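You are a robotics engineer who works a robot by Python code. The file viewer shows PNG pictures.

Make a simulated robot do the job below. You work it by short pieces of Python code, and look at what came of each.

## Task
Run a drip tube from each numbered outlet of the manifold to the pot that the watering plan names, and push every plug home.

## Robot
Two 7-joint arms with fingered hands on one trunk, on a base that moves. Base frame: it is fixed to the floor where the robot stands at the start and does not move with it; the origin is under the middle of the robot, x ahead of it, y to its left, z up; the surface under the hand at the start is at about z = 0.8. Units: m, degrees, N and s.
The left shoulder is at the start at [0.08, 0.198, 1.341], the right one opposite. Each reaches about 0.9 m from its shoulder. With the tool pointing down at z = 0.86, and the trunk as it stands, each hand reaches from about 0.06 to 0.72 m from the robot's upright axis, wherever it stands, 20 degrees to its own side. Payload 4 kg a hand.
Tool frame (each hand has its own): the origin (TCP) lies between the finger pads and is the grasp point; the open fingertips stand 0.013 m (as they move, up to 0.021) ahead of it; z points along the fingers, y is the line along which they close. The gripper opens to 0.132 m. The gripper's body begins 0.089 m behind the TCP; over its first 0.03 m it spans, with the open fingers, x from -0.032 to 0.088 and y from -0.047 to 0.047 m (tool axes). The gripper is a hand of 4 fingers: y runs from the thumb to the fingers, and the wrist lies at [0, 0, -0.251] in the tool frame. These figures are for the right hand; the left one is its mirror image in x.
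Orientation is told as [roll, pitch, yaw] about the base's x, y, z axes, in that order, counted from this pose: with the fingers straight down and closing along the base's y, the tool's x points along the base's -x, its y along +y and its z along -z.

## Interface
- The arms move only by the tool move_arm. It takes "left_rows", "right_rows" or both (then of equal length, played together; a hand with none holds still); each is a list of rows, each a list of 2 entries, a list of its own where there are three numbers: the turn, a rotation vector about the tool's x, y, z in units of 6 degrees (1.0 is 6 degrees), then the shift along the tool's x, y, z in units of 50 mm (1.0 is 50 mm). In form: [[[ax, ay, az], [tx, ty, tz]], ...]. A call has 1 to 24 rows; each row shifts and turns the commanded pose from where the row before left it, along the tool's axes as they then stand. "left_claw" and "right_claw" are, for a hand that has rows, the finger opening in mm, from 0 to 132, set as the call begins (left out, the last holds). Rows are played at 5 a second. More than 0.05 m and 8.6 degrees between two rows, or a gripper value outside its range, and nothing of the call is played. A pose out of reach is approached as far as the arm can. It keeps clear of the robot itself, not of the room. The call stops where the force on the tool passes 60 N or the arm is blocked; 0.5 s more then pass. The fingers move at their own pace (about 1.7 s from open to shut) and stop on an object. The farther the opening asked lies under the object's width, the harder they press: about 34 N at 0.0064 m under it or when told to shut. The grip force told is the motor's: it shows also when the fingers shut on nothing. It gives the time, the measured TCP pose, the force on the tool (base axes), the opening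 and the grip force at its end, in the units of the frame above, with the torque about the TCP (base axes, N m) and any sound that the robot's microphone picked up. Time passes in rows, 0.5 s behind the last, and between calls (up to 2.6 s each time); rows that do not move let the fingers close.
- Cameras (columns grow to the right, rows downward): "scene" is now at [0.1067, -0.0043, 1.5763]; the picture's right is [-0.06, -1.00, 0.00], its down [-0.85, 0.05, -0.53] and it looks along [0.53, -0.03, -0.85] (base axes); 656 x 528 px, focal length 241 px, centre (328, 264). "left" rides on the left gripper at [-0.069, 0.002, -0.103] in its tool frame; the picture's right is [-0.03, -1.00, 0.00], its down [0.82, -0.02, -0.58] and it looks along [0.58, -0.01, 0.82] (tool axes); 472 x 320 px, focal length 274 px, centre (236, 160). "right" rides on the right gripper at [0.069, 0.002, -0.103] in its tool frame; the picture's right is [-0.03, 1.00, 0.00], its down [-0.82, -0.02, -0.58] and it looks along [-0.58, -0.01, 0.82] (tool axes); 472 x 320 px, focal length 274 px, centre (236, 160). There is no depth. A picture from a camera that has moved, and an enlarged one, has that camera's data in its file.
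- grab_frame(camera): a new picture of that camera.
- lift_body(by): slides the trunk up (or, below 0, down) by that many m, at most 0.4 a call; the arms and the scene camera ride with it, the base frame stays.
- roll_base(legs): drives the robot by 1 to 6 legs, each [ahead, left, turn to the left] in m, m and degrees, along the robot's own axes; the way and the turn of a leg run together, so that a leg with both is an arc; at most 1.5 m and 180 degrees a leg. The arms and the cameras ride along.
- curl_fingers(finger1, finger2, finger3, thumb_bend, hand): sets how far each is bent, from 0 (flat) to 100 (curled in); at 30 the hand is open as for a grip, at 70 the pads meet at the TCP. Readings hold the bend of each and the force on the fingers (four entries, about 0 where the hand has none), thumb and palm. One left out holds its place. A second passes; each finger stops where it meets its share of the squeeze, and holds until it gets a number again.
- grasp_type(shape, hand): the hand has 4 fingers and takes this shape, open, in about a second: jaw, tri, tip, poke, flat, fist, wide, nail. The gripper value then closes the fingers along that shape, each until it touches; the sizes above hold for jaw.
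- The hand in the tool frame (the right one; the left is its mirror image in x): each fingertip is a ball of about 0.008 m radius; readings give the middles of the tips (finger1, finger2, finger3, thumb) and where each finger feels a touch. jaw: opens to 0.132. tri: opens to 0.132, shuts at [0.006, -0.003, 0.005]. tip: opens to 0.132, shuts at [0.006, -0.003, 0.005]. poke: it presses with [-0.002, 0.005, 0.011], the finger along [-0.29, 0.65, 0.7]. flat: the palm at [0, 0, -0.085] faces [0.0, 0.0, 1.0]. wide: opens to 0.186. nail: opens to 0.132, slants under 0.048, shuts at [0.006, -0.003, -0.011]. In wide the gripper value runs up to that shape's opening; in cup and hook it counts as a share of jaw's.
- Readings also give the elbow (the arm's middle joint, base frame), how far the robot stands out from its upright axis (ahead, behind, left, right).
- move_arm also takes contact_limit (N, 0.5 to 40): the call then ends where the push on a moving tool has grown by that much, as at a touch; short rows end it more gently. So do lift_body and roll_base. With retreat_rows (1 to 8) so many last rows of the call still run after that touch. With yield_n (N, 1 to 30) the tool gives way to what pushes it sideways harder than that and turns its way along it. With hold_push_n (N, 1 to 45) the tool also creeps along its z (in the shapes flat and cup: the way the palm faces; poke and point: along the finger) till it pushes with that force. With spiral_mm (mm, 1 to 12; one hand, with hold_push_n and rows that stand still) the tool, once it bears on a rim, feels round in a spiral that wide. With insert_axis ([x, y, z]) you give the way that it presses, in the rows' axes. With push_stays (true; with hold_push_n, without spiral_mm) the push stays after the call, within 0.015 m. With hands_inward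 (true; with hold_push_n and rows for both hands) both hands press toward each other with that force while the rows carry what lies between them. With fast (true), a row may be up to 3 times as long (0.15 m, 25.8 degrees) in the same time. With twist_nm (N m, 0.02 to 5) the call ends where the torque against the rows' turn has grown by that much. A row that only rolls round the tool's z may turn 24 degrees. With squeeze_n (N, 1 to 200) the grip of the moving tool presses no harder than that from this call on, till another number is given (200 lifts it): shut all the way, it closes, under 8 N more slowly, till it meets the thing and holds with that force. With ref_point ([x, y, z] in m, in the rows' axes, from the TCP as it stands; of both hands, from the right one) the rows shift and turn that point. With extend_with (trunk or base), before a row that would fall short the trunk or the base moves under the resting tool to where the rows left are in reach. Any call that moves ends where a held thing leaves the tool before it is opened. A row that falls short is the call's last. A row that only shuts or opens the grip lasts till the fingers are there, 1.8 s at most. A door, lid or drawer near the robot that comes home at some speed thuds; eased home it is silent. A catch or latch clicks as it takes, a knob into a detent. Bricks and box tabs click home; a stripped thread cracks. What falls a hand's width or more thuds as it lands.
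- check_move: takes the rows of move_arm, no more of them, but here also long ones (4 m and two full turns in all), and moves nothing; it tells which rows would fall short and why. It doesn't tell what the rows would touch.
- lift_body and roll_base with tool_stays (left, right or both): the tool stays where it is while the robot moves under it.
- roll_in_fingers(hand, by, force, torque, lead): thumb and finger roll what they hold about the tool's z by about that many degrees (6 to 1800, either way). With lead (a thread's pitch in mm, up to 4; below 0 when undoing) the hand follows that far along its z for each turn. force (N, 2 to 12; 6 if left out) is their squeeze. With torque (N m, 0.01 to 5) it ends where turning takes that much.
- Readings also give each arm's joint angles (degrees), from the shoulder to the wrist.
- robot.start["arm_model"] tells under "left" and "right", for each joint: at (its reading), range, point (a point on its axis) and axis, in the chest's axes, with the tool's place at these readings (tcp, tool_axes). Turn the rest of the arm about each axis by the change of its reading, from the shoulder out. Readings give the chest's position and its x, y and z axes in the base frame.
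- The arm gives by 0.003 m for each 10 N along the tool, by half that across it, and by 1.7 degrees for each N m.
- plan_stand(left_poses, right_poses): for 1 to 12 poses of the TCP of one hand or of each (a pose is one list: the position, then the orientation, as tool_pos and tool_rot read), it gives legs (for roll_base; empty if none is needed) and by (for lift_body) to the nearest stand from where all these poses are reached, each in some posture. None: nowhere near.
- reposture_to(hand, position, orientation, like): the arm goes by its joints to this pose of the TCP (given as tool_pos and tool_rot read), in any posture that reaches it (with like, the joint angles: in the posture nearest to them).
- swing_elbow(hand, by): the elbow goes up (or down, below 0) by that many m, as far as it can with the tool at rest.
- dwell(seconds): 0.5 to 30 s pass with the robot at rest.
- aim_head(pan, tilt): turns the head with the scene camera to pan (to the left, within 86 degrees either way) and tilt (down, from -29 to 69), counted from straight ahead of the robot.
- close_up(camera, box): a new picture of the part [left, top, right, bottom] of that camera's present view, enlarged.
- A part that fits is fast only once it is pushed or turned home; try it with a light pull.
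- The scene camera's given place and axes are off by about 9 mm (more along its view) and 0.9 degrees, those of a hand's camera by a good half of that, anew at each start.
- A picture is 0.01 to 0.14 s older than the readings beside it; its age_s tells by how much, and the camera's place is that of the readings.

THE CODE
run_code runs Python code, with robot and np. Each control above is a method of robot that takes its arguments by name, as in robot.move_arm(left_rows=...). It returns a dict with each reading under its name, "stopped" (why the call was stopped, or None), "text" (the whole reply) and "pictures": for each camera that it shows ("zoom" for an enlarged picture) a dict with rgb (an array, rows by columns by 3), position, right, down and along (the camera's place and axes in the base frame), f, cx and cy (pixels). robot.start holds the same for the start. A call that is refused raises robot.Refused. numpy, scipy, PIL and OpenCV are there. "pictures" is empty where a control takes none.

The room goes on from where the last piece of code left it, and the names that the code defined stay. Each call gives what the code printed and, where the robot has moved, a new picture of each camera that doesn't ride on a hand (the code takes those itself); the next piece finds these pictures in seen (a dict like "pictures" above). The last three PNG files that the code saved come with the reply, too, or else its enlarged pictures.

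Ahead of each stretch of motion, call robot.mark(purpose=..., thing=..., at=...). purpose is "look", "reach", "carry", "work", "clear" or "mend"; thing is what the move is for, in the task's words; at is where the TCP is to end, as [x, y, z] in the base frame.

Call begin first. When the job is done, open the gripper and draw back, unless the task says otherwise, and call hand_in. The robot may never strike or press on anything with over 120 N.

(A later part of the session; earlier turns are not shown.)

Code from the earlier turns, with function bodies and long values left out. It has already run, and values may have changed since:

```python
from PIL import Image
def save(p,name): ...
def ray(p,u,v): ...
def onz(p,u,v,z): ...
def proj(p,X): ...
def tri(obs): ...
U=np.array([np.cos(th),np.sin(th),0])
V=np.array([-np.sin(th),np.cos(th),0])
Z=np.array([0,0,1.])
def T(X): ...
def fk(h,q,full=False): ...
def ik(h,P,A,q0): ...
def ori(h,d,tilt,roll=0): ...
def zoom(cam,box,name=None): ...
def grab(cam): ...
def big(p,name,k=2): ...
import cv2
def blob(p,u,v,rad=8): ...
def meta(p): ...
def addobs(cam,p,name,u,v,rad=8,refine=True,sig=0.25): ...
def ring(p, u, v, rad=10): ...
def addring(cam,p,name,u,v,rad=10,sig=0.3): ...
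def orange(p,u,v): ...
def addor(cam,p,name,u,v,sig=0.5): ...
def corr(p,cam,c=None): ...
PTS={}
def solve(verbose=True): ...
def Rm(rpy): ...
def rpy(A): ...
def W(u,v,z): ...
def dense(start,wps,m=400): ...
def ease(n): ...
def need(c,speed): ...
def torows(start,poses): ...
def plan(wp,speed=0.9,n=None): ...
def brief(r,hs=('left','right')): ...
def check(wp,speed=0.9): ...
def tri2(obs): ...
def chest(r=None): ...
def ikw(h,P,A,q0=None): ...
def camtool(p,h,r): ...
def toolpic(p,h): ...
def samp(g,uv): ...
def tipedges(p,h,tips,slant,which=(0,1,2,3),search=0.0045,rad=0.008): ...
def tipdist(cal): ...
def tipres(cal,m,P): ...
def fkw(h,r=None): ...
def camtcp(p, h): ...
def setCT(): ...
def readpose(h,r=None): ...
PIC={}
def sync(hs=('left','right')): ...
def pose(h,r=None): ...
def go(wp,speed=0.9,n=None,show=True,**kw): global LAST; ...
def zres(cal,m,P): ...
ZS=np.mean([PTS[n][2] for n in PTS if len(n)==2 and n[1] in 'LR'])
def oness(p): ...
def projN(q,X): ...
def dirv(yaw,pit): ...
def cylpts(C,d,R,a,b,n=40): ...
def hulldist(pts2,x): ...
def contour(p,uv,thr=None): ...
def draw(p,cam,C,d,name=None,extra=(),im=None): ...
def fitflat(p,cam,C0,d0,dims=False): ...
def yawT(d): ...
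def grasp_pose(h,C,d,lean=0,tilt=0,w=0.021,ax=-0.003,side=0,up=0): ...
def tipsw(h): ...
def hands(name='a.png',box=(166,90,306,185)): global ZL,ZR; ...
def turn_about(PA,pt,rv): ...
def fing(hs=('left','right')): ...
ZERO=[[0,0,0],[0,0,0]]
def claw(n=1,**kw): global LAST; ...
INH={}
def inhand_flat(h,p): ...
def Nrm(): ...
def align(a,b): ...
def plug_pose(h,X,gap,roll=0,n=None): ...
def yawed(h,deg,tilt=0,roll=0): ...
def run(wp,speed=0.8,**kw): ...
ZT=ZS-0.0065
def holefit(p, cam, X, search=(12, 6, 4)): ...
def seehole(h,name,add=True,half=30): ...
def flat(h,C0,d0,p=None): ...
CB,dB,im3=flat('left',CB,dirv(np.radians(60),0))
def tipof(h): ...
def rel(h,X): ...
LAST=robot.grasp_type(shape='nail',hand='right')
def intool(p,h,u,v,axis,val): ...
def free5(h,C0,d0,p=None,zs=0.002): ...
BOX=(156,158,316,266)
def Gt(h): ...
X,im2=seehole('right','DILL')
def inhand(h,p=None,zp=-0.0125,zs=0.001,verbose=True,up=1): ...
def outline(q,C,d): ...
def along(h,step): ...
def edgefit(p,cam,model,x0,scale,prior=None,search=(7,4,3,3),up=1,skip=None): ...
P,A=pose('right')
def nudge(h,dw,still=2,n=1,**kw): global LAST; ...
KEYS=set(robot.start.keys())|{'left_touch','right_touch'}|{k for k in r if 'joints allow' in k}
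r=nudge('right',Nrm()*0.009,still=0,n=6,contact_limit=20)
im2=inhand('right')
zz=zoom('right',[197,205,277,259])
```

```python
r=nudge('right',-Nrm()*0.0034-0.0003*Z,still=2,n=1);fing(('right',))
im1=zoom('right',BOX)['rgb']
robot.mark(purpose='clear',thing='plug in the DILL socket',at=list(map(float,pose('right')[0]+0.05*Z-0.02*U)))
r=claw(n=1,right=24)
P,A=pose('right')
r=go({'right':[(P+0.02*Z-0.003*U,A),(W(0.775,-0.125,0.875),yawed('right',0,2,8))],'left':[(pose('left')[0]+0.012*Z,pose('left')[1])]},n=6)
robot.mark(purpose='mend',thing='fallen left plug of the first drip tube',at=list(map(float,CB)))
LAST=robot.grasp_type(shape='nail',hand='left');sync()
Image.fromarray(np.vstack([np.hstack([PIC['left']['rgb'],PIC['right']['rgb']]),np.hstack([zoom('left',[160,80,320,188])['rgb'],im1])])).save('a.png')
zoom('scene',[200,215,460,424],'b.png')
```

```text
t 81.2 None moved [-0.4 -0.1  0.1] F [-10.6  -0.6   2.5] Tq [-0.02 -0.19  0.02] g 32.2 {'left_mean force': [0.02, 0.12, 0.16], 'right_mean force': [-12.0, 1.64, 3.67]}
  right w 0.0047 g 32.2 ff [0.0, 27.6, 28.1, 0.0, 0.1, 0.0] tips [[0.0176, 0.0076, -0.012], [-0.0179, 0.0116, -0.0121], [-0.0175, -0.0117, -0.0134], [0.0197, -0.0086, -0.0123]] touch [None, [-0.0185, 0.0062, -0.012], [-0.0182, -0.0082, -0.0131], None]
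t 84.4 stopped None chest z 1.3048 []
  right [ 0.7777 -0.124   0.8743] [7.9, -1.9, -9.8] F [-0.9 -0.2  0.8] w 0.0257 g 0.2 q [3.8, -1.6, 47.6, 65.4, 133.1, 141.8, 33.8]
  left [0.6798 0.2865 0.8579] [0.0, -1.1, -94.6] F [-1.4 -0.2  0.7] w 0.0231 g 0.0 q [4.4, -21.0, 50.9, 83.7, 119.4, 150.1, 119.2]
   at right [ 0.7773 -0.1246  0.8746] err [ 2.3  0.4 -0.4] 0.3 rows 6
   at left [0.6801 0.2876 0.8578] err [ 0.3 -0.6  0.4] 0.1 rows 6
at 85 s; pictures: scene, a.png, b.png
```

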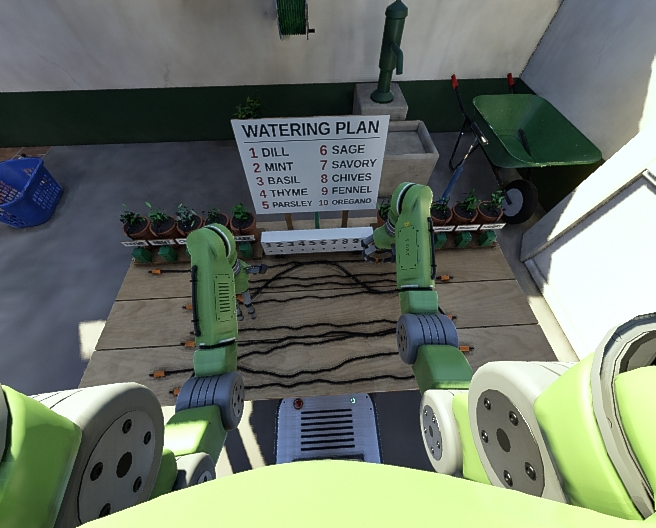

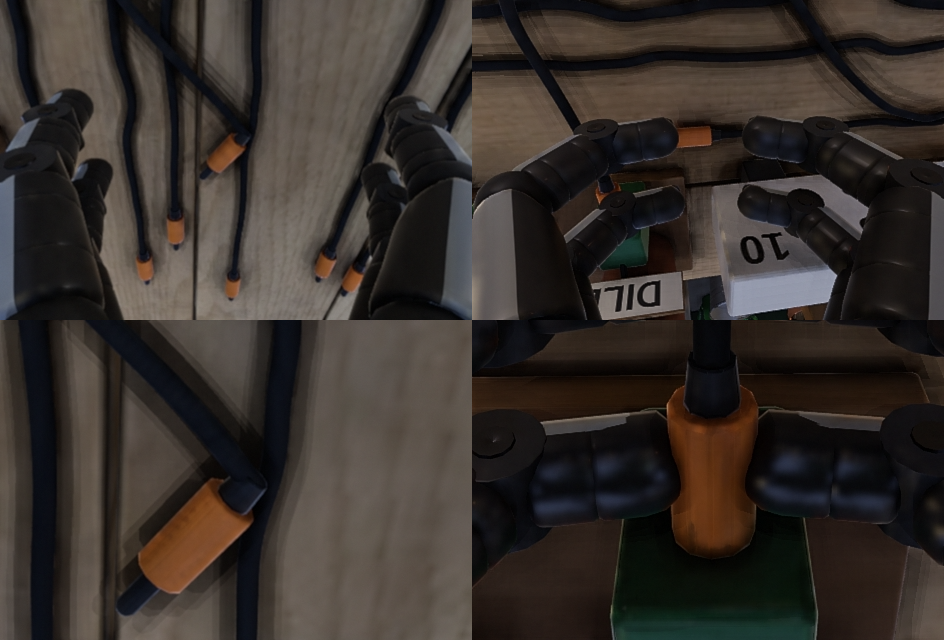

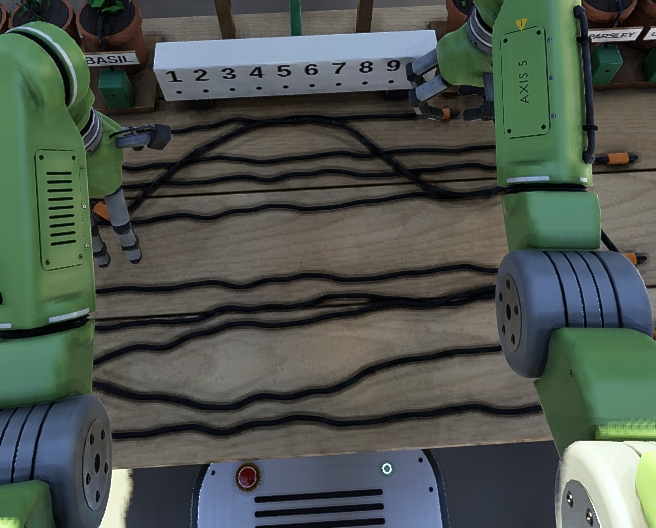

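```python
c=corr(PIC['left'],'left')
CB,dB,im=free5('left',onz(c,226,152,ZS),dirv(np.radians(45),0))
def ortho(p,cam,u0,u1,v0,v1,res=0.0005,z=None):
    q=corr(p,cam);us=np.arange(u1,u0,-res);vs=np.arange(v1,v0,-res);uu,vv=np.meshgrid(us,vs,indexing='ij')
    X=uu[...,None]*U+vv[...,None]*V+(ZT+0.004 if z is None else z)*Z;x=projN(q,X.reshape(-1,3)).reshape(uu.shape+(2,))-0.5
    im=cv2.remap(p['rgb'],x[...,0].astype(np.float32),x[...,1].astype(np.float32),cv2.INTER_LINEAR);im=(255*(im/255.)**0.7).astype(np.uint8)
    px=lambda t:(int(round((v1-t[1])/res)),int(round((u1-t[0])/res)))
    st=0.02 if v1-v0<0.35 else 0.05 if v1-v0<0.8 else 0.1
    for u in np.arange(np.ceil(u0/st)*st,u1,st): cv2.putText(im,'-%.2f'%u,(0,px((u,0))[1]+3),0,0.35,(255,255,0),1)
    for v in np.arange(np.ceil(v0/st)*st,v1,st): cv2.putText(im,'%.2f'%v,(px((0,v))[0]-12,18),0,0.33,(255,255,0),1);cv2.line(im,(px((0,v))[0],0),(px((0,v))[0],7),(255,255,0))
    return im,px
def npose(h,C,d,head=None,tilt=0,ax=-0.003,side=0,up=0):
    A=yawed(h,yawT(d) if head is None else head,tilt);G=C+d*ax+side*np.cross(Z,d);G[2]=ZT+0.0075+up
    return G-A@Gt(h),A
def foot(im,px,h,PA,w=0.022,res=0.0005,col=(255,0,0)):
    P,A=PA
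    for x in (-0.018,0.018):
        for s in (-1,1):
            cv2.circle(im,px(T(P+A@[x,s*(w/2+0.008),-0.011])),int(0.008/res),col,1)
            cv2.circle(im,px(T(P+A@[x,s*(w/2+0.029),-0.02])),int(0.008/res),(0,120,255),1)
zz=zoom('left',[110,20,360,300]);ims=[]
for head in (30,50,70):
    im,px=ortho(zz,'left',0.62,0.76,0.22,0.38);foot(im,px,'left',npose('left',CB,dB,head),0.02);ims.append(im)
Image.fromarray(np.hstack(ims)).save('a.png')
```

```text
plug [0.6847 0.3201 0.8087] yaw 55.3 up -1.6 (127, 55, 0.25)
at 85 s; pictures: a.png
```

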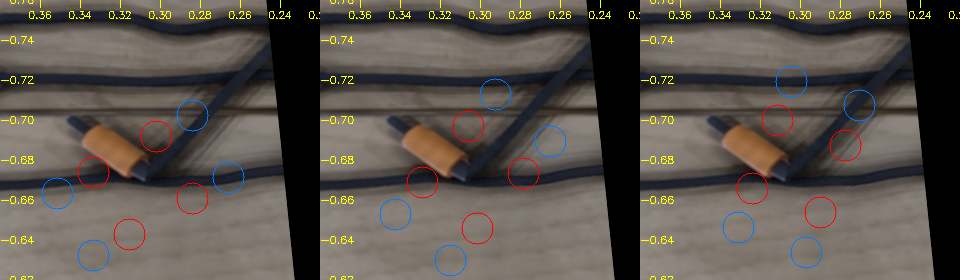

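```python
d30=np.cos(np.radians(30))*U+np.sin(np.radians(30))*V;C30=CB-0.02*dB+0.02*d30
g=npose('left',C30,d30,tilt=-2);lat=np.cross(Z,d30)
r=go({'left':[(g[0]+0.008*lat+0.03*Z,yawed('left',36,-2)),(g[0]+0.007*lat+0.008*Z,g[1]),(g[0]+0.002*Z,g[1])]},n=11,left_claw=22)
print(tipsw('left'));fing(('left',));im0=zoom('left',(136,110,336,246))['rgb']
Image.fromarray(np.hstack([PIC['left']['rgb'],im0,zoom('left',BOX)['rgb']])).save('a.png')
```

```text
t 88.0 stopped None chest z 1.3048 []
  left [0.6729 0.3043 0.8003] [0.1, -2.0, -159.7] F [ 0.  -0.1 -0.2] w 0.022 g 0.0 q [6.8, -22.8, 50.6, 75.3, 132.4, 132.3, 64.8]
   at left [0.6719 0.303  0.8008] err [-0.3 -0.   0.2] 0.2 rows 11
[[0.6644 0.2802 0.8134]
 [0.6964 0.2969 0.8125]
 [0.6792 0.3269 0.8124]
 [0.6466 0.3109 0.8122]]
  left w 0.022 g 0.0 ff [0.0, 0.0, 0.1, 0.0, 0.0, 0.0] tips [[-0.0182, 0.016, -0.012], [0.0179, 0.0175, -0.0123], [0.0179, -0.0171, -0.0122], [-0.0183, -0.0194, -0.0108]] touch None
at 88 s; pictures: scene, a.png
```

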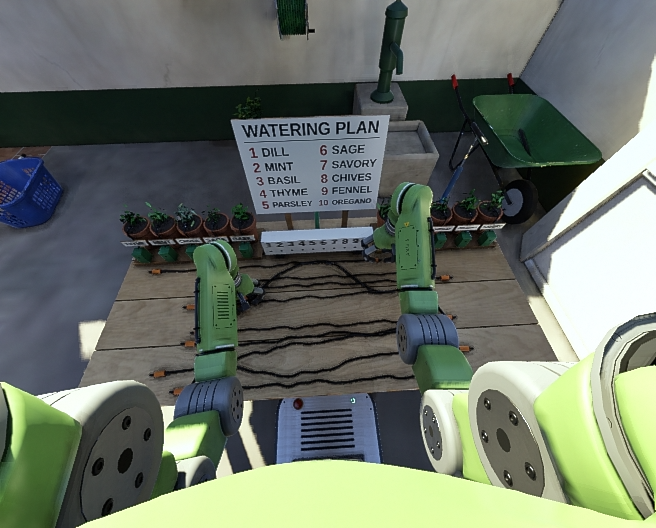

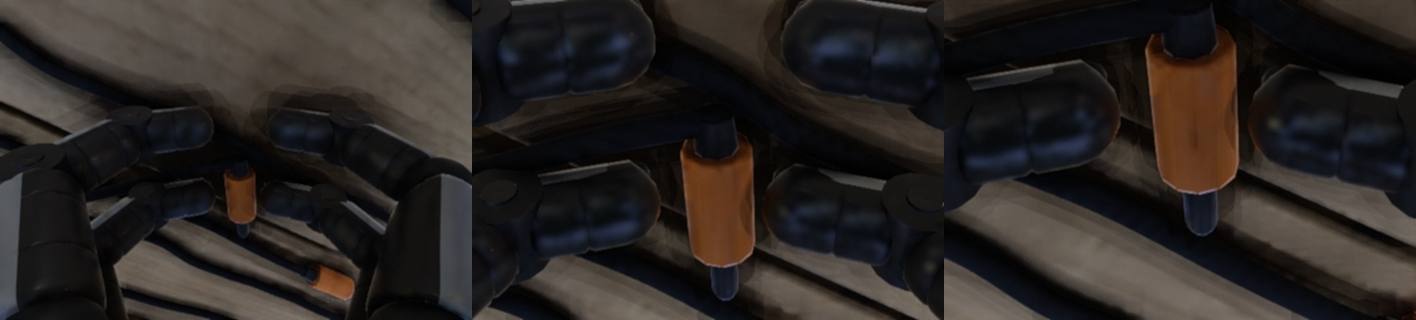

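```python
r=nudge('left',-0.0065*Z,still=0,n=3,contact_limit=3);print(tipsw('left'));fing(('left',))
r=claw(n=3,left=0,squeeze_n=32,hold_push_n=3);brief(r,('left',));fing(('left',));print(tipsw('left'))
im=inhand('left');Image.fromarray(np.hstack([PIC['left']['rgb'],im])).save('a.png')
```

```text
t 89.2 stopped in row 3 (left hand): the force on the tool changed by as much as was asked; the commanded pose now lies on the row's line, as far along as the tool got moved [ 0.  -0.4  0.1] F [-0.2  0.7  2.6] Tq [-0.07 -0.    0.  ] g 0.0 {"left joints allow a turn about the tool's z of": [250.0, -110.0], 'stopped in row 3 (left hand)': "the force on the tool changed by as much as was asked; the commanded pose now lies on the row's line, as far along as the tool got"}
[[0.6641 0.2788 0.8122]
 [0.6969 0.2951 0.8116]
 [0.6791 0.3279 0.8106]
 [0.6469 0.3106 0.8115]]
  left w 0.022 g 0.0 ff [0.1, 0.0, 0.1, 0.1, 0.0, 0.0] tips [[-0.019, 0.0168, -0.0107], [0.0176, 0.019, -0.0113], [0.0185, -0.0183, -0.0104], [-0.018, -0.0194, -0.0101]] touch None
t 92.4 stopped None chest z 1.3048 []
  left [0.6727 0.3026 0.8002] [0.1, -2.0, -159.6] F [0.1 0.4 0.9] w 0.0 g 31.8 q [6.8, -22.8, 50.6, 75.4, 132.3, 132.5, 64.9]
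  left w 0.0 g 31.8 ff [0.1, 25.4, 26.5, 0.0, 0.1, 0.0] tips [[-0.0183, 0.0067, -0.0113], [0.0185, 0.0124, -0.0115], [0.0177, -0.012, -0.0121], [-0.018, -0.0034, -0.0109]] touch [None, [0.0195, 0.006, -0.0071], [0.0178, -0.0063, -0.0072], None]
[[0.6595 0.2885 0.8129]
 [0.6942 0.302  0.8118]
 [0.6813 0.3227 0.8124]
 [0.6547 0.2974 0.8125]]
  left in hand: ahead,y,z mm [17.9 -0.3 -9.1] yaw,nose-down deg [ 0.6 -0.9] (124, 50, 0.45)
at 93 s; pictures: scene, a.png
```

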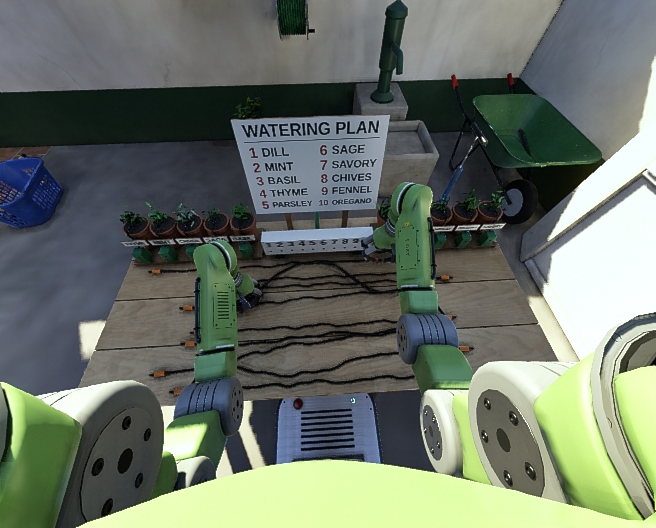

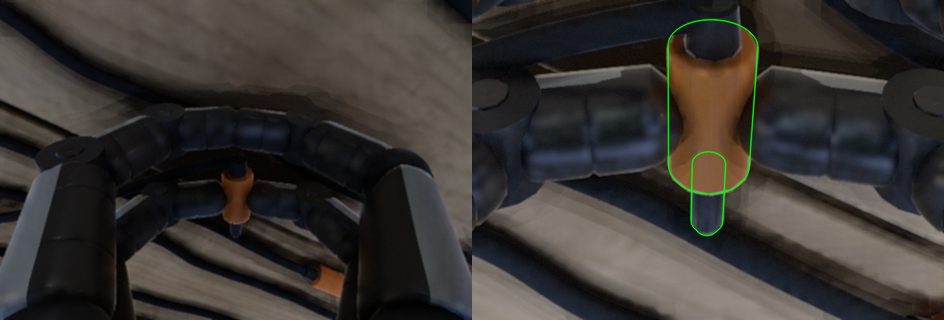

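```python
robot.mark(purpose='carry',thing='plug to outlet 1',at=list(map(float,plug_pose('left',PTS['o1'],0.014)[0])))
im0=inhand('left',zp=-0.008)
r=nudge('left',0.022*Z,still=0,n=3);fing(('left',))
im=inhand('left',zp=-0.008);Image.fromarray(np.hstack([PIC['left']['rgb'],im0,im])).save('a.png')
```

```text
left in hand: ahead,y,z mm [18.2 -0.3 -8.8] yaw,nose-down deg [ 0.6 -1.2] (125, 50, 0.57)
t 93.6 None moved [ 0.  -2.3 21.6] F [-0.4  0.3  0.4] Tq [-0.01 -0.   -0.02] g 32.4 {"left joints allow a turn about the tool's z of": [240.0, -120.0]}
  left w 0.0 g 32.4 ff [0.0, 28.1, 28.0, 0.0, 0.0, 0.0] tips [[-0.0183, 0.0067, -0.0113], [0.0185, 0.0124, -0.0115], [0.0177, -0.012, -0.0121], [-0.018, -0.0034, -0.0109]] touch [None, [0.0185, 0.0062, -0.0079], [0.0166, -0.0061, -0.008], None]
  left in hand: ahead,y,z mm [18.8 -0.3 -8.6] yaw,nose-down deg [0.5 0.1] (114, 54, 0.26)
at 94 s; pictures: scene, a.png
```

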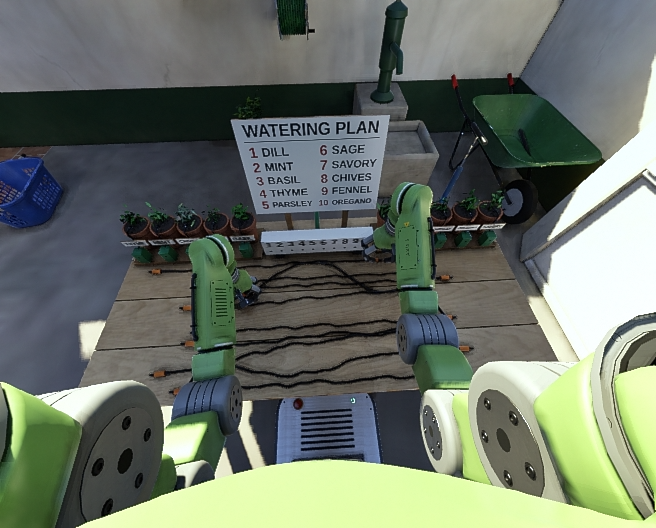

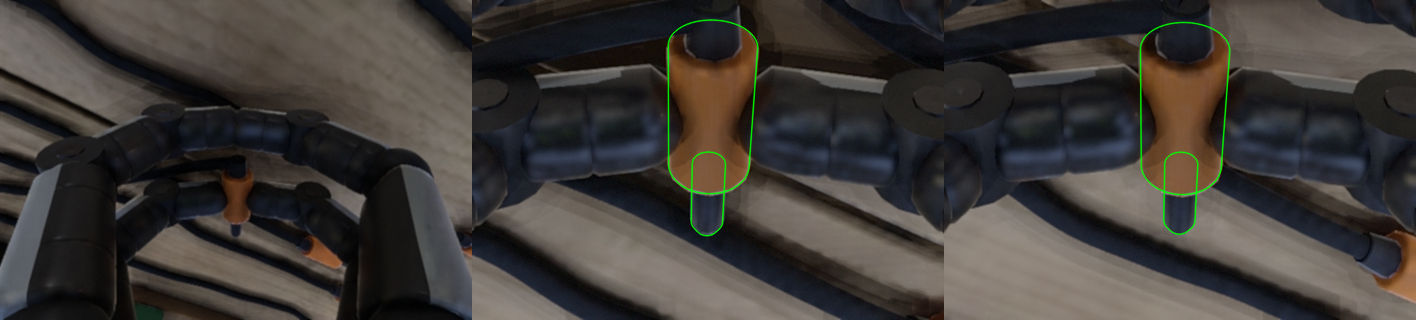

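```python
ZP={'left':-0.0085,'right':-0.0125}
pL=plug_pose('left',PTS['o1'],0.014)
wp={'left':[(W(0.63,0.325,0.87),yawed('left',35,4)),(W(0.565,0.31,0.895),yawed('left',35,10)),(W(0.60,0.25,0.89),yawed('left',18,8)),(W(0.70,0.232,0.86),yawed('left',4,2)),pL]}
r=run(wp,0.85)
if r:
    fing(('left',));im=inhand('left',zp=ZP['left']);X,im2=seehole('left','o1');rel('left',X)
    Image.fromarray(np.hstack([PIC['left']['rgb'],im,im2])).save('a.png');zoom('scene',[200,215,460,424],'b.png')
```

```text
t 95.3 stopped stopped in row 4 (left hand): the arm was blocked (hand on something outside); the commanded pose is now the measured one chest z 1.281 []
  left [0.6471 0.3215 0.8583] [0.2, 1.9, -156.1] F [ 0.6 -0.2  0.2] w 0.0 g 31.7 q [9.5, -30.6, 57.4, 90.5, 113.6, 154.6, 48.1]
   at left [0.6467 0.3217 0.8579] err [-126.3   94.3   17.1] 32.5 rows 12
  left w 0.0 g 31.7 ff [0.1, 28.9, 28.1, 0.1, 0.0, 0.0] tips [[-0.0183, 0.0067, -0.0113], [0.0182, 0.0116, -0.0124], [0.0185, -0.0109, -0.0126], [-0.018, -0.0034, -0.0109]] touch [None, [0.0192, 0.006, -0.0083], [0.018, -0.006, -0.0078], None]
  left in hand: ahead,y,z mm [18.8 -0.3 -8.6] yaw,nose-down deg [0.3 0.1] (115, 43, 0.46)
  hole o1 not found
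Traceback (most recent call last):
  File "code53", line 7, in <module>
    fing(('left',));im=inhand('left',zp=ZP['left']);X,im2=seehole('left','o1');rel('left',X)
                                                                               ~~~^^^^^^^^^^
  File "code34", line 5, in rel
    t,d=tipof(h);n=Nrm();l=np.cross(Z,n);print('  tip in, left, up mm',(np.array([(t-X)@n,(t-X)@l,(t-X)[2]])*1000).round(1),'yaw,up deg',np.degrees([np.arcsin(d@l),np.arcsin(d[2])]).round(1))
                                                                                   ~^~
TypeError: unsupported operand type(s) for -: 'float' and 'NoneType'
at 95 s; pictures: scene, 249_zoom.png, 250_zoom.png
```

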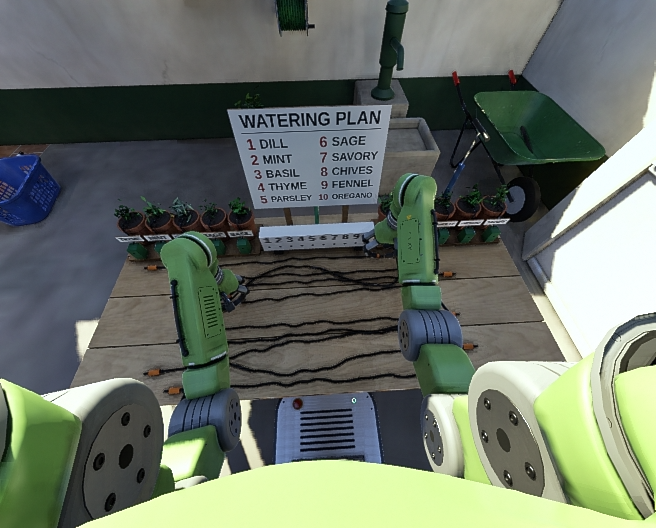

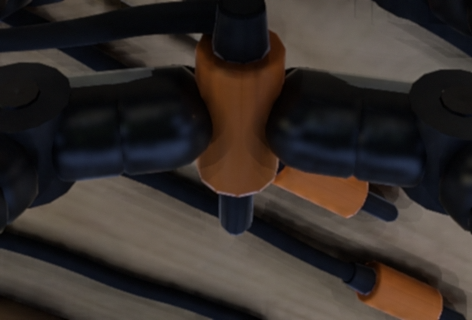

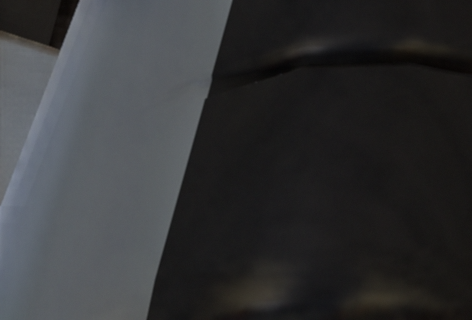

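```python
print(LAST['text']);print(T(pose('right')[0]),T(pose('left')[0]))
Image.fromarray(np.hstack([PIC['left']['rgb'],PIC['right']['rgb']])).save('a.png');zoom('scene',[130,205,330,366],'b.png');zoom('scene',[310,205,450,317],'c.png')
```

```text
clock: 95.3
left_tool_pos: [0.6917, 0.2091, 0.8583]
left_tool_rot: [0.2, 1.9, -156.1]
left_contact_force: [0.6, -0.3, 0.2]
left_wrist_torque: [0.01, 0.0, 0.0]
left_width: 0.0
left_grasp_force: 31.7
left_shape: nail
left_bend: [76.0, 73.0, 73.0, 83.0]
left_finger forces: [0.1, 28.9, 28.1, 0.1, 0.0, 0.0]
left_fingertips: [[-0.0183, 0.0067, -0.0113], [0.0182, 0.0116, -0.0124], [0.0185, -0.0109, -0.0126], [-0.018, -0.0034, -0.0109]]
left_touch: [-, [0.0192, 0.006, -0.0083], [0.018, -0.006, -0.0078], -]
left_joint angles: [9.5, -30.6, 57.4, 90.5, 113.6, 154.6, 48.1]
left_elbow: [0.3935, 0.2087, 1.0053]
right_tool_pos: [0.7475, -0.2513, 0.8734]
right_tool_rot: [7.9, -1.7, -9.8]
right_contact_force: [-0.4, 0.2, 0.7]
right_wrist_torque: [-0.02, 0.05, 0.01]
right_width: 0.0257
right_grasp_force: 0.0
right_shape: nail
right_bend: [68.0, 68.0, 68.0, 52.0]
right_finger forces: [0.1, 0.1, 0.1, 0.0, 0.0, 0.1]
right_fingertips: [[0.0177, 0.0197, -0.0107], [-0.0185, 0.0201, -0.0113], [-0.018, -0.02, -0.0115], [0.0185, -0.0192, -0.0114]]
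right_joint angles: [3.8, -3.4, 55.4, 61.0, 130.7, 145.1, 31.4]
right_elbow: [0.4434, -0.2126, 1.0404]
left joints allow a turn about the tool's z of: [70.0, -130.0]
trunk travel left (down, up): [-0.691, 0.149]
robot x, y, heading: [0.2587, 0.0249, -9.7]
stands out: [0.582, 0.275, 0.322, 0.281]
chest position: [0.2627, 0.0267, 1.281]
chest axes: [[0.9858, -0.1681, -0.0037], [0.1681, 0.9858, -0.0004], [0.0037, -0.0003, 1.0]]
head pan, tilt: [-3.3, 58.1]
stops so far: 1
stopped in row 4 (left hand): the arm was blocked (hand on something outside); the commanded pose is now the measured one
[ 0.7792 -0.1251  0.8749] [0.6467 0.3217 0.8579]
at 95 s; pictures: a.png, b.png, c.png
```

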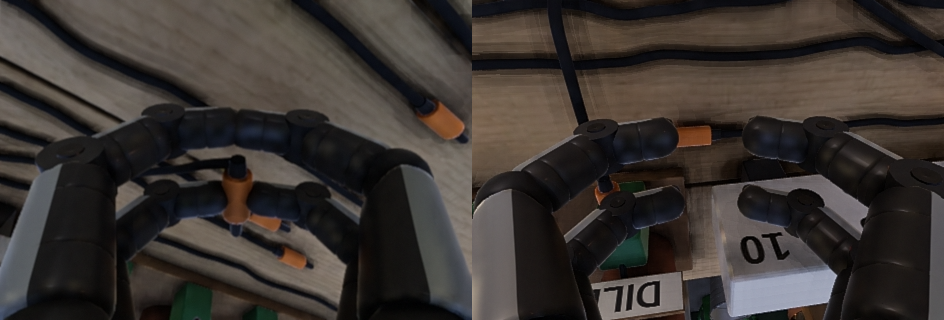

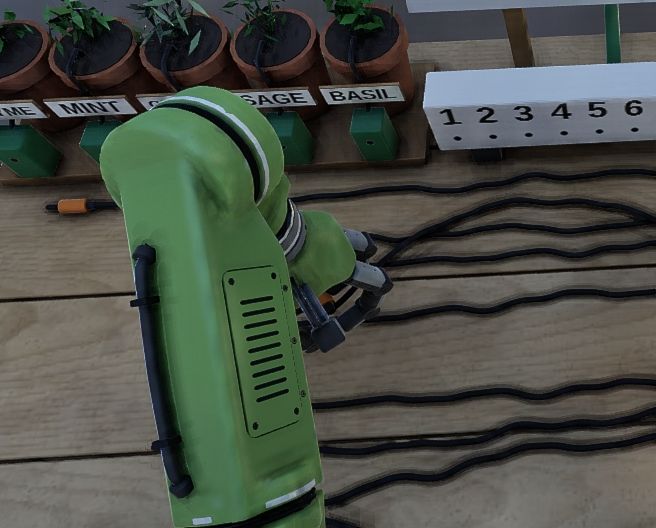

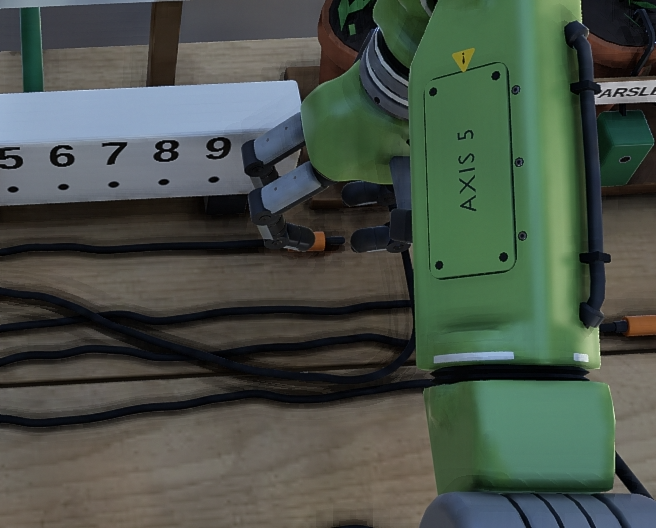

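```python
def joints(wp,speed=0.8,n=None):
    rows,ps=plan(wp,speed,n);out={}
    for h,pp in ps.items():
        q=np.array(LAST[h+'_joint angles'],float);Q=[q];E=[]
        for P,A in pp:
            q,e=ikw(h,P,A,q);Q.append(q);E.append(e)
        Q=np.array(Q);print(' ',h,len(pp),'rows; max err',round(max(E),1),'min q',Q.min(0).round(),'max q',Q.max(0).round(),'max step',abs(np.diff(Q,axis=0)).max(0).round());out[h]=Q
    return out
pL=plug_pose('left',PTS['o1'],0.014)
wp={'left':[(W(0.605,0.295,0.853),yawed('left',26,11)),(W(0.63,0.245,0.852),yawed('left',12,9)),(W(0.71,0.23,0.848),yawed('left',3,3)),pL]}
joints(wp,0.6)
r=run(wp,0.6)
if r and not r['stopped']:
    fing(('left',));im=inhand('left',zp=ZP['left']);X,im2=seehole('left','o1');rel('left',X)
    Image.fromarray(np.hstack([PIC['left']['rgb'],im,im2])).save('a.png');zoom('scene',[200,215,460,424],'b.png')
```

```text
left 12 rows; max err 0.0 min q [ -7. -40.  44.  50. 114. 132.  46.] max q [ 10.  -7.  65. 114. 131. 155.  59.] max step [ 4.  9. 10. 13.  8. 10.  7.]
t 98.1 stopped None chest z 1.2838 []
  left [0.7722 0.2263 0.8434] [0.1, 0.1, 171.3] F [-1.2  0.9  0.3] w 0.0 g 31.9 q [-5.1, -0.3, 44.9, 66.0, 123.9, 142.9, 40.0]
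   at left [0.7706 0.226  0.8439] err [-2.4 -1.5  3.1] 0.1 rows 12
  left w 0.0 g 31.9 ff [0.0, 25.6, 26.5, 0.0, 0.1, 0.0] tips [[-0.0183, 0.0067, -0.0113], [0.0182, 0.0116, -0.0124], [0.0185, -0.0109, -0.0126], [-0.018, -0.0034, -0.0109]] touch [None, [0.0173, 0.0059, -0.0096], [0.018, -0.0059, -0.0099], None]
  left in hand: ahead,y,z mm [18.6 -0.4 -8. ] yaw,nose-down deg [0.9 0.4] (105, 54, 0.53)
  hole o1 offset left,up, radius mm [0.77 1.33 3.52] 40 0.25
  tip in, left, up mm [-16.7  -2.4   0.9] yaw,up deg [-0.6 -0.5]
at 98 s; pictures: scene, a.png, b.png
```

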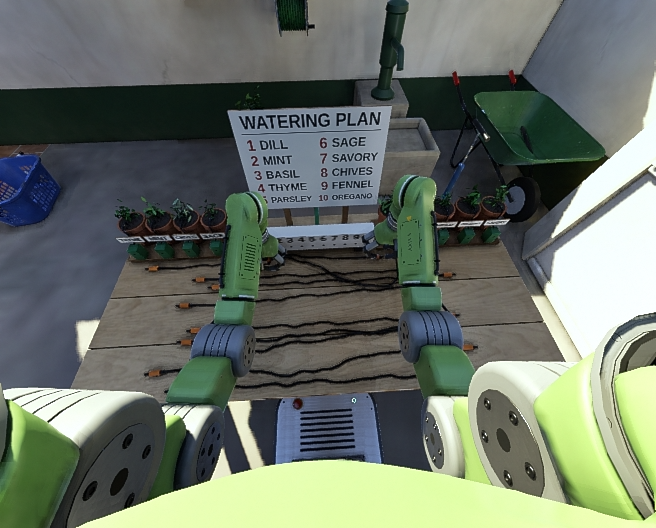

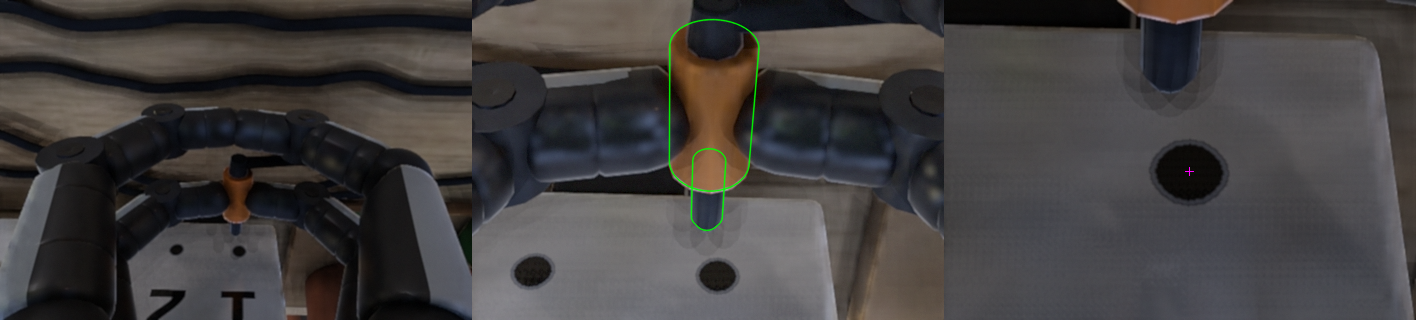

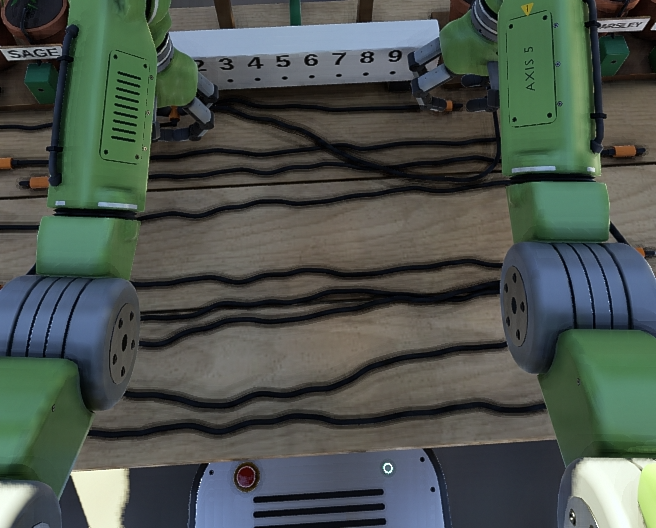

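```python
def depth(h,X): return float((tipof(h)[0]-X)@Nrm())
def feed(T_,**kw):
    # T_: hand -> (hole, roll)
    wp={h:[plug_pose(h,X,0.004,ro),plug_pose(h,X,0.0,ro),plug_pose(h,X,-0.0095,ro)] for h,(X,ro) in T_.items()}
    r=go(wp,n=7,contact_limit=6,show=False,**kw)
    for h,(X,ro) in T_.items(): print(' ',h,'fed to',round(depth(h,X)*1000,1),'mm, F',T(np.array(r[h+'_contact_force'])).round(1),r['stopped'] and r['stopped'][:40])
    return r
def push(h,dist=0.013,back=0.005,limit=36):
    global LAST
    P,A=pose(h);n=6;f=A.T@(Nrm()*dist+0.0010*Z)/0.05/n;b=A.T@(-Nrm()*back-0.0008*Z)/0.05
    rows=[[[0,0,0],[float(x) for x in f]]]*n+[ZERO,[[0,0,0],[float(x) for x in b]]]
    LAST=robot.move_arm(**{h+'_rows':rows},contact_limit=limit,retreat_rows=1);sync()
    print(' ',h,'t',LAST['clock'],'heard',LAST.get('heard'),'stopped',LAST['stopped'],'moved',(T(pose(h)[0]-P)*1000).round(1),'F',T(np.array(LAST[h+'_contact_force'])).round(1),'ff',LAST[h+'_finger forces'][:4])
    return LAST.get('heard')
robot.mark(purpose='work',thing='plug into outlet 1',at=list(map(float,plug_pose('left',X,-0.0156)[0])))
r=feed({'left':(X,0)});im0=zoom('left',BOX)['rgb']
if depth('left',X)>0.006: push('left')
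im=inhand('left',zp=ZP['left']);rel('left',X)
Image.fromarray(np.hstack([im0,im,zoom('left',BOX)['rgb']])).save('a.png')
```

```text
left fed to 9.0 mm, F [-3.8  1.2  1.3] None
  left t 101.8 heard snap stopped None moved [7.1 0.1 1.3] F [-9.9 -0.4  4.2] ff [0.0, 27.6, 28.1, 0.1]
  left in hand: ahead,y,z mm [16.7 -0.3 -9.4] yaw,nose-down deg [0.9 3. ] (106, 0, 0.36)
  tip in, left, up mm [14.1 -0.5 -0.1] yaw,up deg [-0.  -2.2]
at 102 s; pictures: scene, a.png
```

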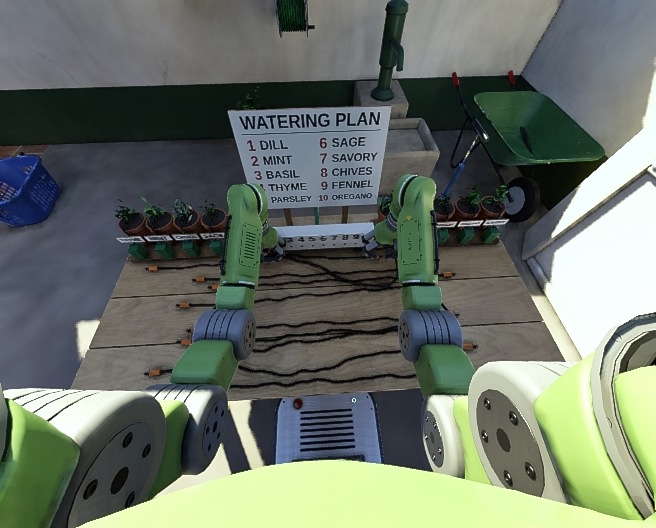

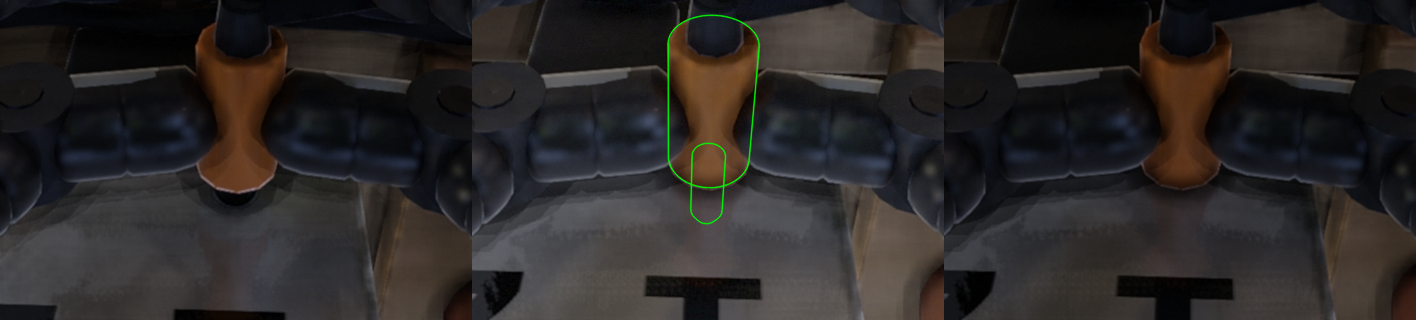

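```python
r=nudge('left',-Nrm()*0.006-0.001*Z,still=0,n=1);im0=zoom('left',BOX)['rgb']
robot.mark(purpose='clear',thing='plug in outlet 1',at=list(map(float,pose('left')[0]+0.04*Z)))
P,A=pose('left');r=claw(n=1,left=22)
AL=PTS['AL']
wp={'left':[(P+0.025*Z-0.004*U,A),(W(0.755,0.32,0.885),yawed('left',0,5,0)),(W(0.765,0.52,0.875),yawed('left',0,4,3)),(W(0.785,0.612,0.85),yawed('left',0,3,6))]}
print(ori('left',U,0,6)[:,2]@V);joints(wp,0.8)
robot.mark(purpose='reach',thing='left plug of the second drip tube',at=list(map(float,wp['left'][-1][0])))
r=run(wp,0.8)
Image.fromarray(np.hstack([PIC['left']['rgb'],PIC['right']['rgb'],im0])).save('a.png');zoom('scene',[200,215,460,424],'b.png');zoom('scene',[220,225,330,313],'c.png')
```

```text
t 102.4 None moved [-0.   0.8  0. ] F [ 5.7 -0.6  1.6] Tq [-0.02  0.04 -0.04] g 31.8 {"left joints allow a turn about the tool's z of": [230.0, -140.0], 'stops so far': 1}
0.1045284632676535
  left 13 rows; max err 0.0 min q [ -4. -15.  18.  45. 127. 121.  11.] max q [ 36.  32.  68.  62. 135. 139.  47.] max step [ 5.  9. 22. 18.  4.  6.  6.]
t 108.0 stopped None chest z 1.2908 []
  left [0.7825 0.6094 0.8452] [-5.6, 2.9, 170.3] F [ 0.1 -0.1  0.5] w 0.0217 g 0.1 q [36.1, 27.2, 27.9, 45.6, 138.2, 116.6, 14.6]
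   at left [0.7831 0.6099 0.8457] err [-1.9 -2.1 -4.3] 0.4 rows 13
at 108 s; pictures: scene, a.png, b.png, c.png
```

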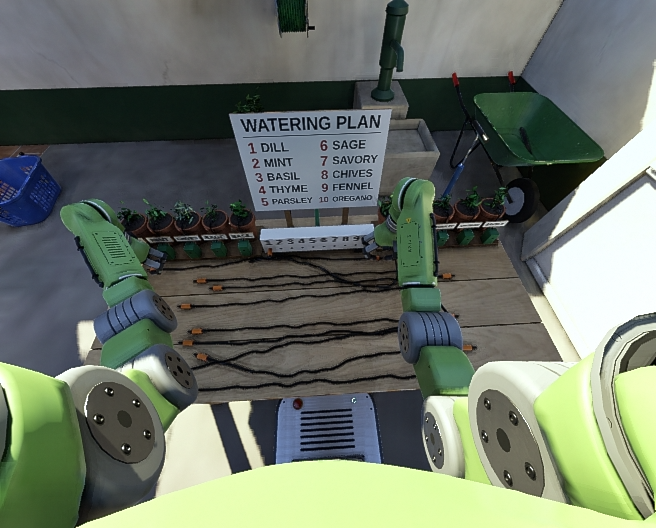

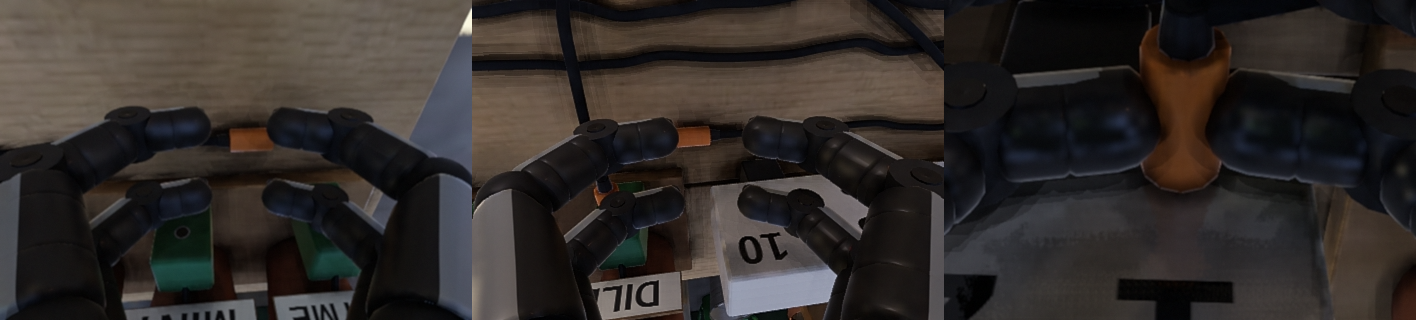

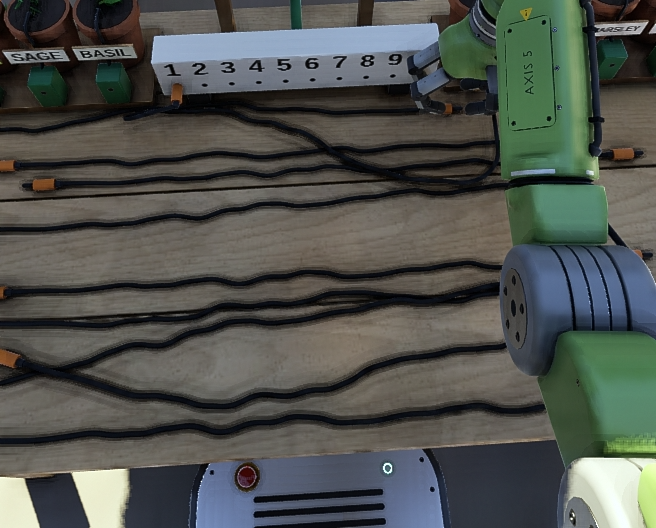

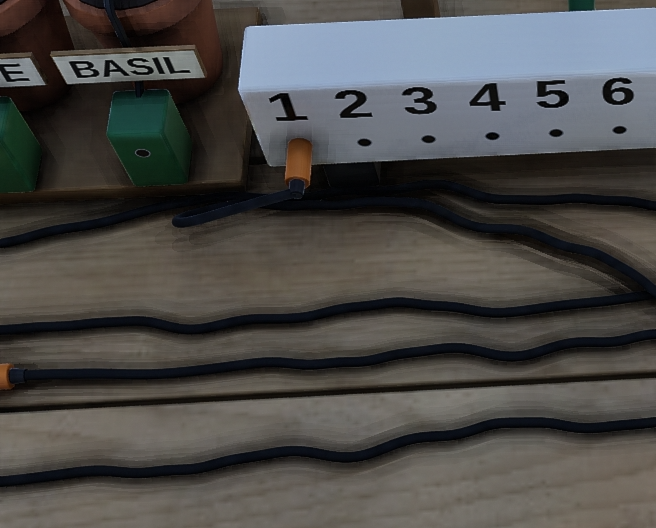

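```python
def flat(h,C0,d0,p=None):
    if p is None:
        uv=proj(corr(PIC[h],h),C0);b=np.array([uv[0]-75,uv[1]-46,uv[0]+75,uv[1]+56])
        b=b+np.array([1,0,1,0])*(max(0,-b[0])-max(0,b[2]-472))+np.array([0,1,0,1])*(max(0,-b[1])-max(0,b[3]-320));p=zoom(h,b)
    C,d,*_=fitflat(p,h,C0,d0)
    x,e,im=edgefit(p,h,lambda x:(np.r_[x[:2],ZS],dirv(x[2],0)),np.r_[C[:2],np.arctan2(d[1],d[0])],[1e-3,1e-3,0.02],search=(6,4,3))
    C,d=np.r_[x[:2],ZS],dirv(x[2],0);print('  plug',h,T(C),round(yawT(d),1),e);return C,d,im
CAL_,dAL,i1=flat('left',PTS['AL'],V);CAR,dAR,i2=flat('right',PTS['AR'],-V)
_,i3=seehole('left','MINT')
Image.fromarray(np.hstack([i1,i2,i3])).save('a.png')
s=solve(False);print(T(PTS['man'][:3]),np.degrees(PTS['man'][3]),T(PTS['MINT']),T(PTS['DILL']),T(PTS['o10']),T(PTS['o1']))
```

```text
plug left [0.8019 0.6219 0.808 ] 90.1 (140, 24, 0.27)
  plug right [ 0.8086 -0.1298  0.808 ] -90.6 (111, 21, 0.3)
  hole MINT offset left,up, radius mm [0.74 1.79 3.47] 40 0.25
[0.8352 0.0662 0.85  ] -9.147541839593108 [0.8321 0.58   0.851 ] [ 0.8377 -0.1846  0.8496] [ 0.8364 -0.0961  0.85  ] [0.8339 0.2286 0.85  ]
at 108 s; pictures: a.png
```

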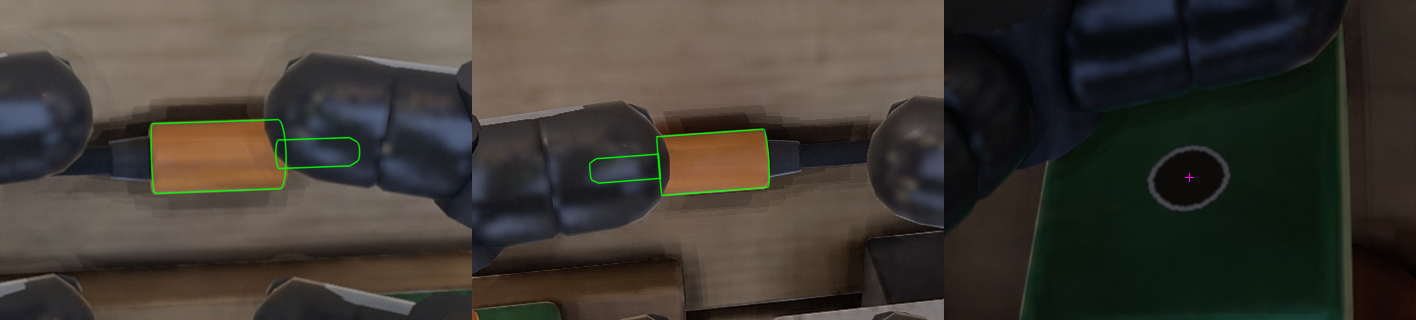

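```python
def tp(h,G,A): return G-A@Gt(h),A
AhL=yawed('left',0,3,4);AhR=yawed('right',4,2,7)
GL=W(T(CAL_)[0]+0.0165,T(CAL_)[1]-0.008,ZT+0.0115);GR=W(T(CAR)[0]+0.0158,T(CAR)[1]+0.011,ZT+0.0115)
wp={'left':[tp('left',GL+0.016*Z,AhL),tp('left',GL,AhL)],'right':[tp('right',GR+0.035*Z-0.004*U,AhR),tp('right',GR+0.016*Z,AhR),tp('right',GR,AhR)]}
robot.mark(purpose='reach',thing='both plugs of the second drip tube',at=list(map(float,wp['right'][-1][0])))
r=run(wp,n=8,contact_limit=4,left_claw=3,right_claw=3)
print(tipsw('left'),tipsw('right'));fing();hands(box=(136,110,336,246))
```

```text
t 111.4 stopped stopped in row 7 (right hand): the force on the tool changed by as much as was asked; the commanded pose now lies on the row's line, as far along as the tool got chest z 1.2908 []
  left [0.8018 0.6144 0.8139] [-4.3, 3.0, 170.4] F [-0.5 -0.1  0.6] w 0.0029 g 0.0 q [35.8, 35.9, 18.2, 39.0, 144.4, 106.7, 20.4]
  right [ 0.8061 -0.1165  0.8214] [6.9, -2.2, -5.6] F [1.3 1.3 0.3] w 0.002 g 0.0 q [2.4, 4.9, 42.1, 56.4, 142.1, 127.5, 39.6]
   at left [0.8026 0.6162 0.8136] err [ 1.5  1.5 12.5] 0.5 rows 8
   at right [ 0.8065 -0.1186  0.8215] err [-0.2  0.1 20.1] 0.3 rows 8
[[0.7839 0.6058 0.8233]
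 [0.8193 0.6068 0.8251]
 [0.8205 0.6245 0.8264]
 [0.7828 0.6254 0.825 ]] [[ 0.7864 -0.1115  0.8335]
 [ 0.8227 -0.1086  0.8345]
 [ 0.8248 -0.1277  0.8321]
 [ 0.7889 -0.1299  0.829 ]]
  left w 0.0029 g 0.0 ff [0.1, 0.0, 0.0, 0.0, 0.0, 0.1] tips [[-0.0181, 0.0095, -0.0114], [0.0173, 0.0085, -0.0114], [0.0185, -0.0093, -0.0112], [-0.0192, -0.0102, -0.0117]] touch None
  right w 0.002 g 0.0 ff [0.1, 0.1, 1.8, 0.0, 0.0, 0.0] tips [[0.0191, 0.0099, -0.0116], [-0.0173, 0.0103, -0.0111], [-0.018, -0.0091, -0.011], [0.018, -0.009, -0.0093]] touch [None, None, [-0.0181, -0.0574, -0.0392], None]
at 111 s; pictures: scene, a.png
```

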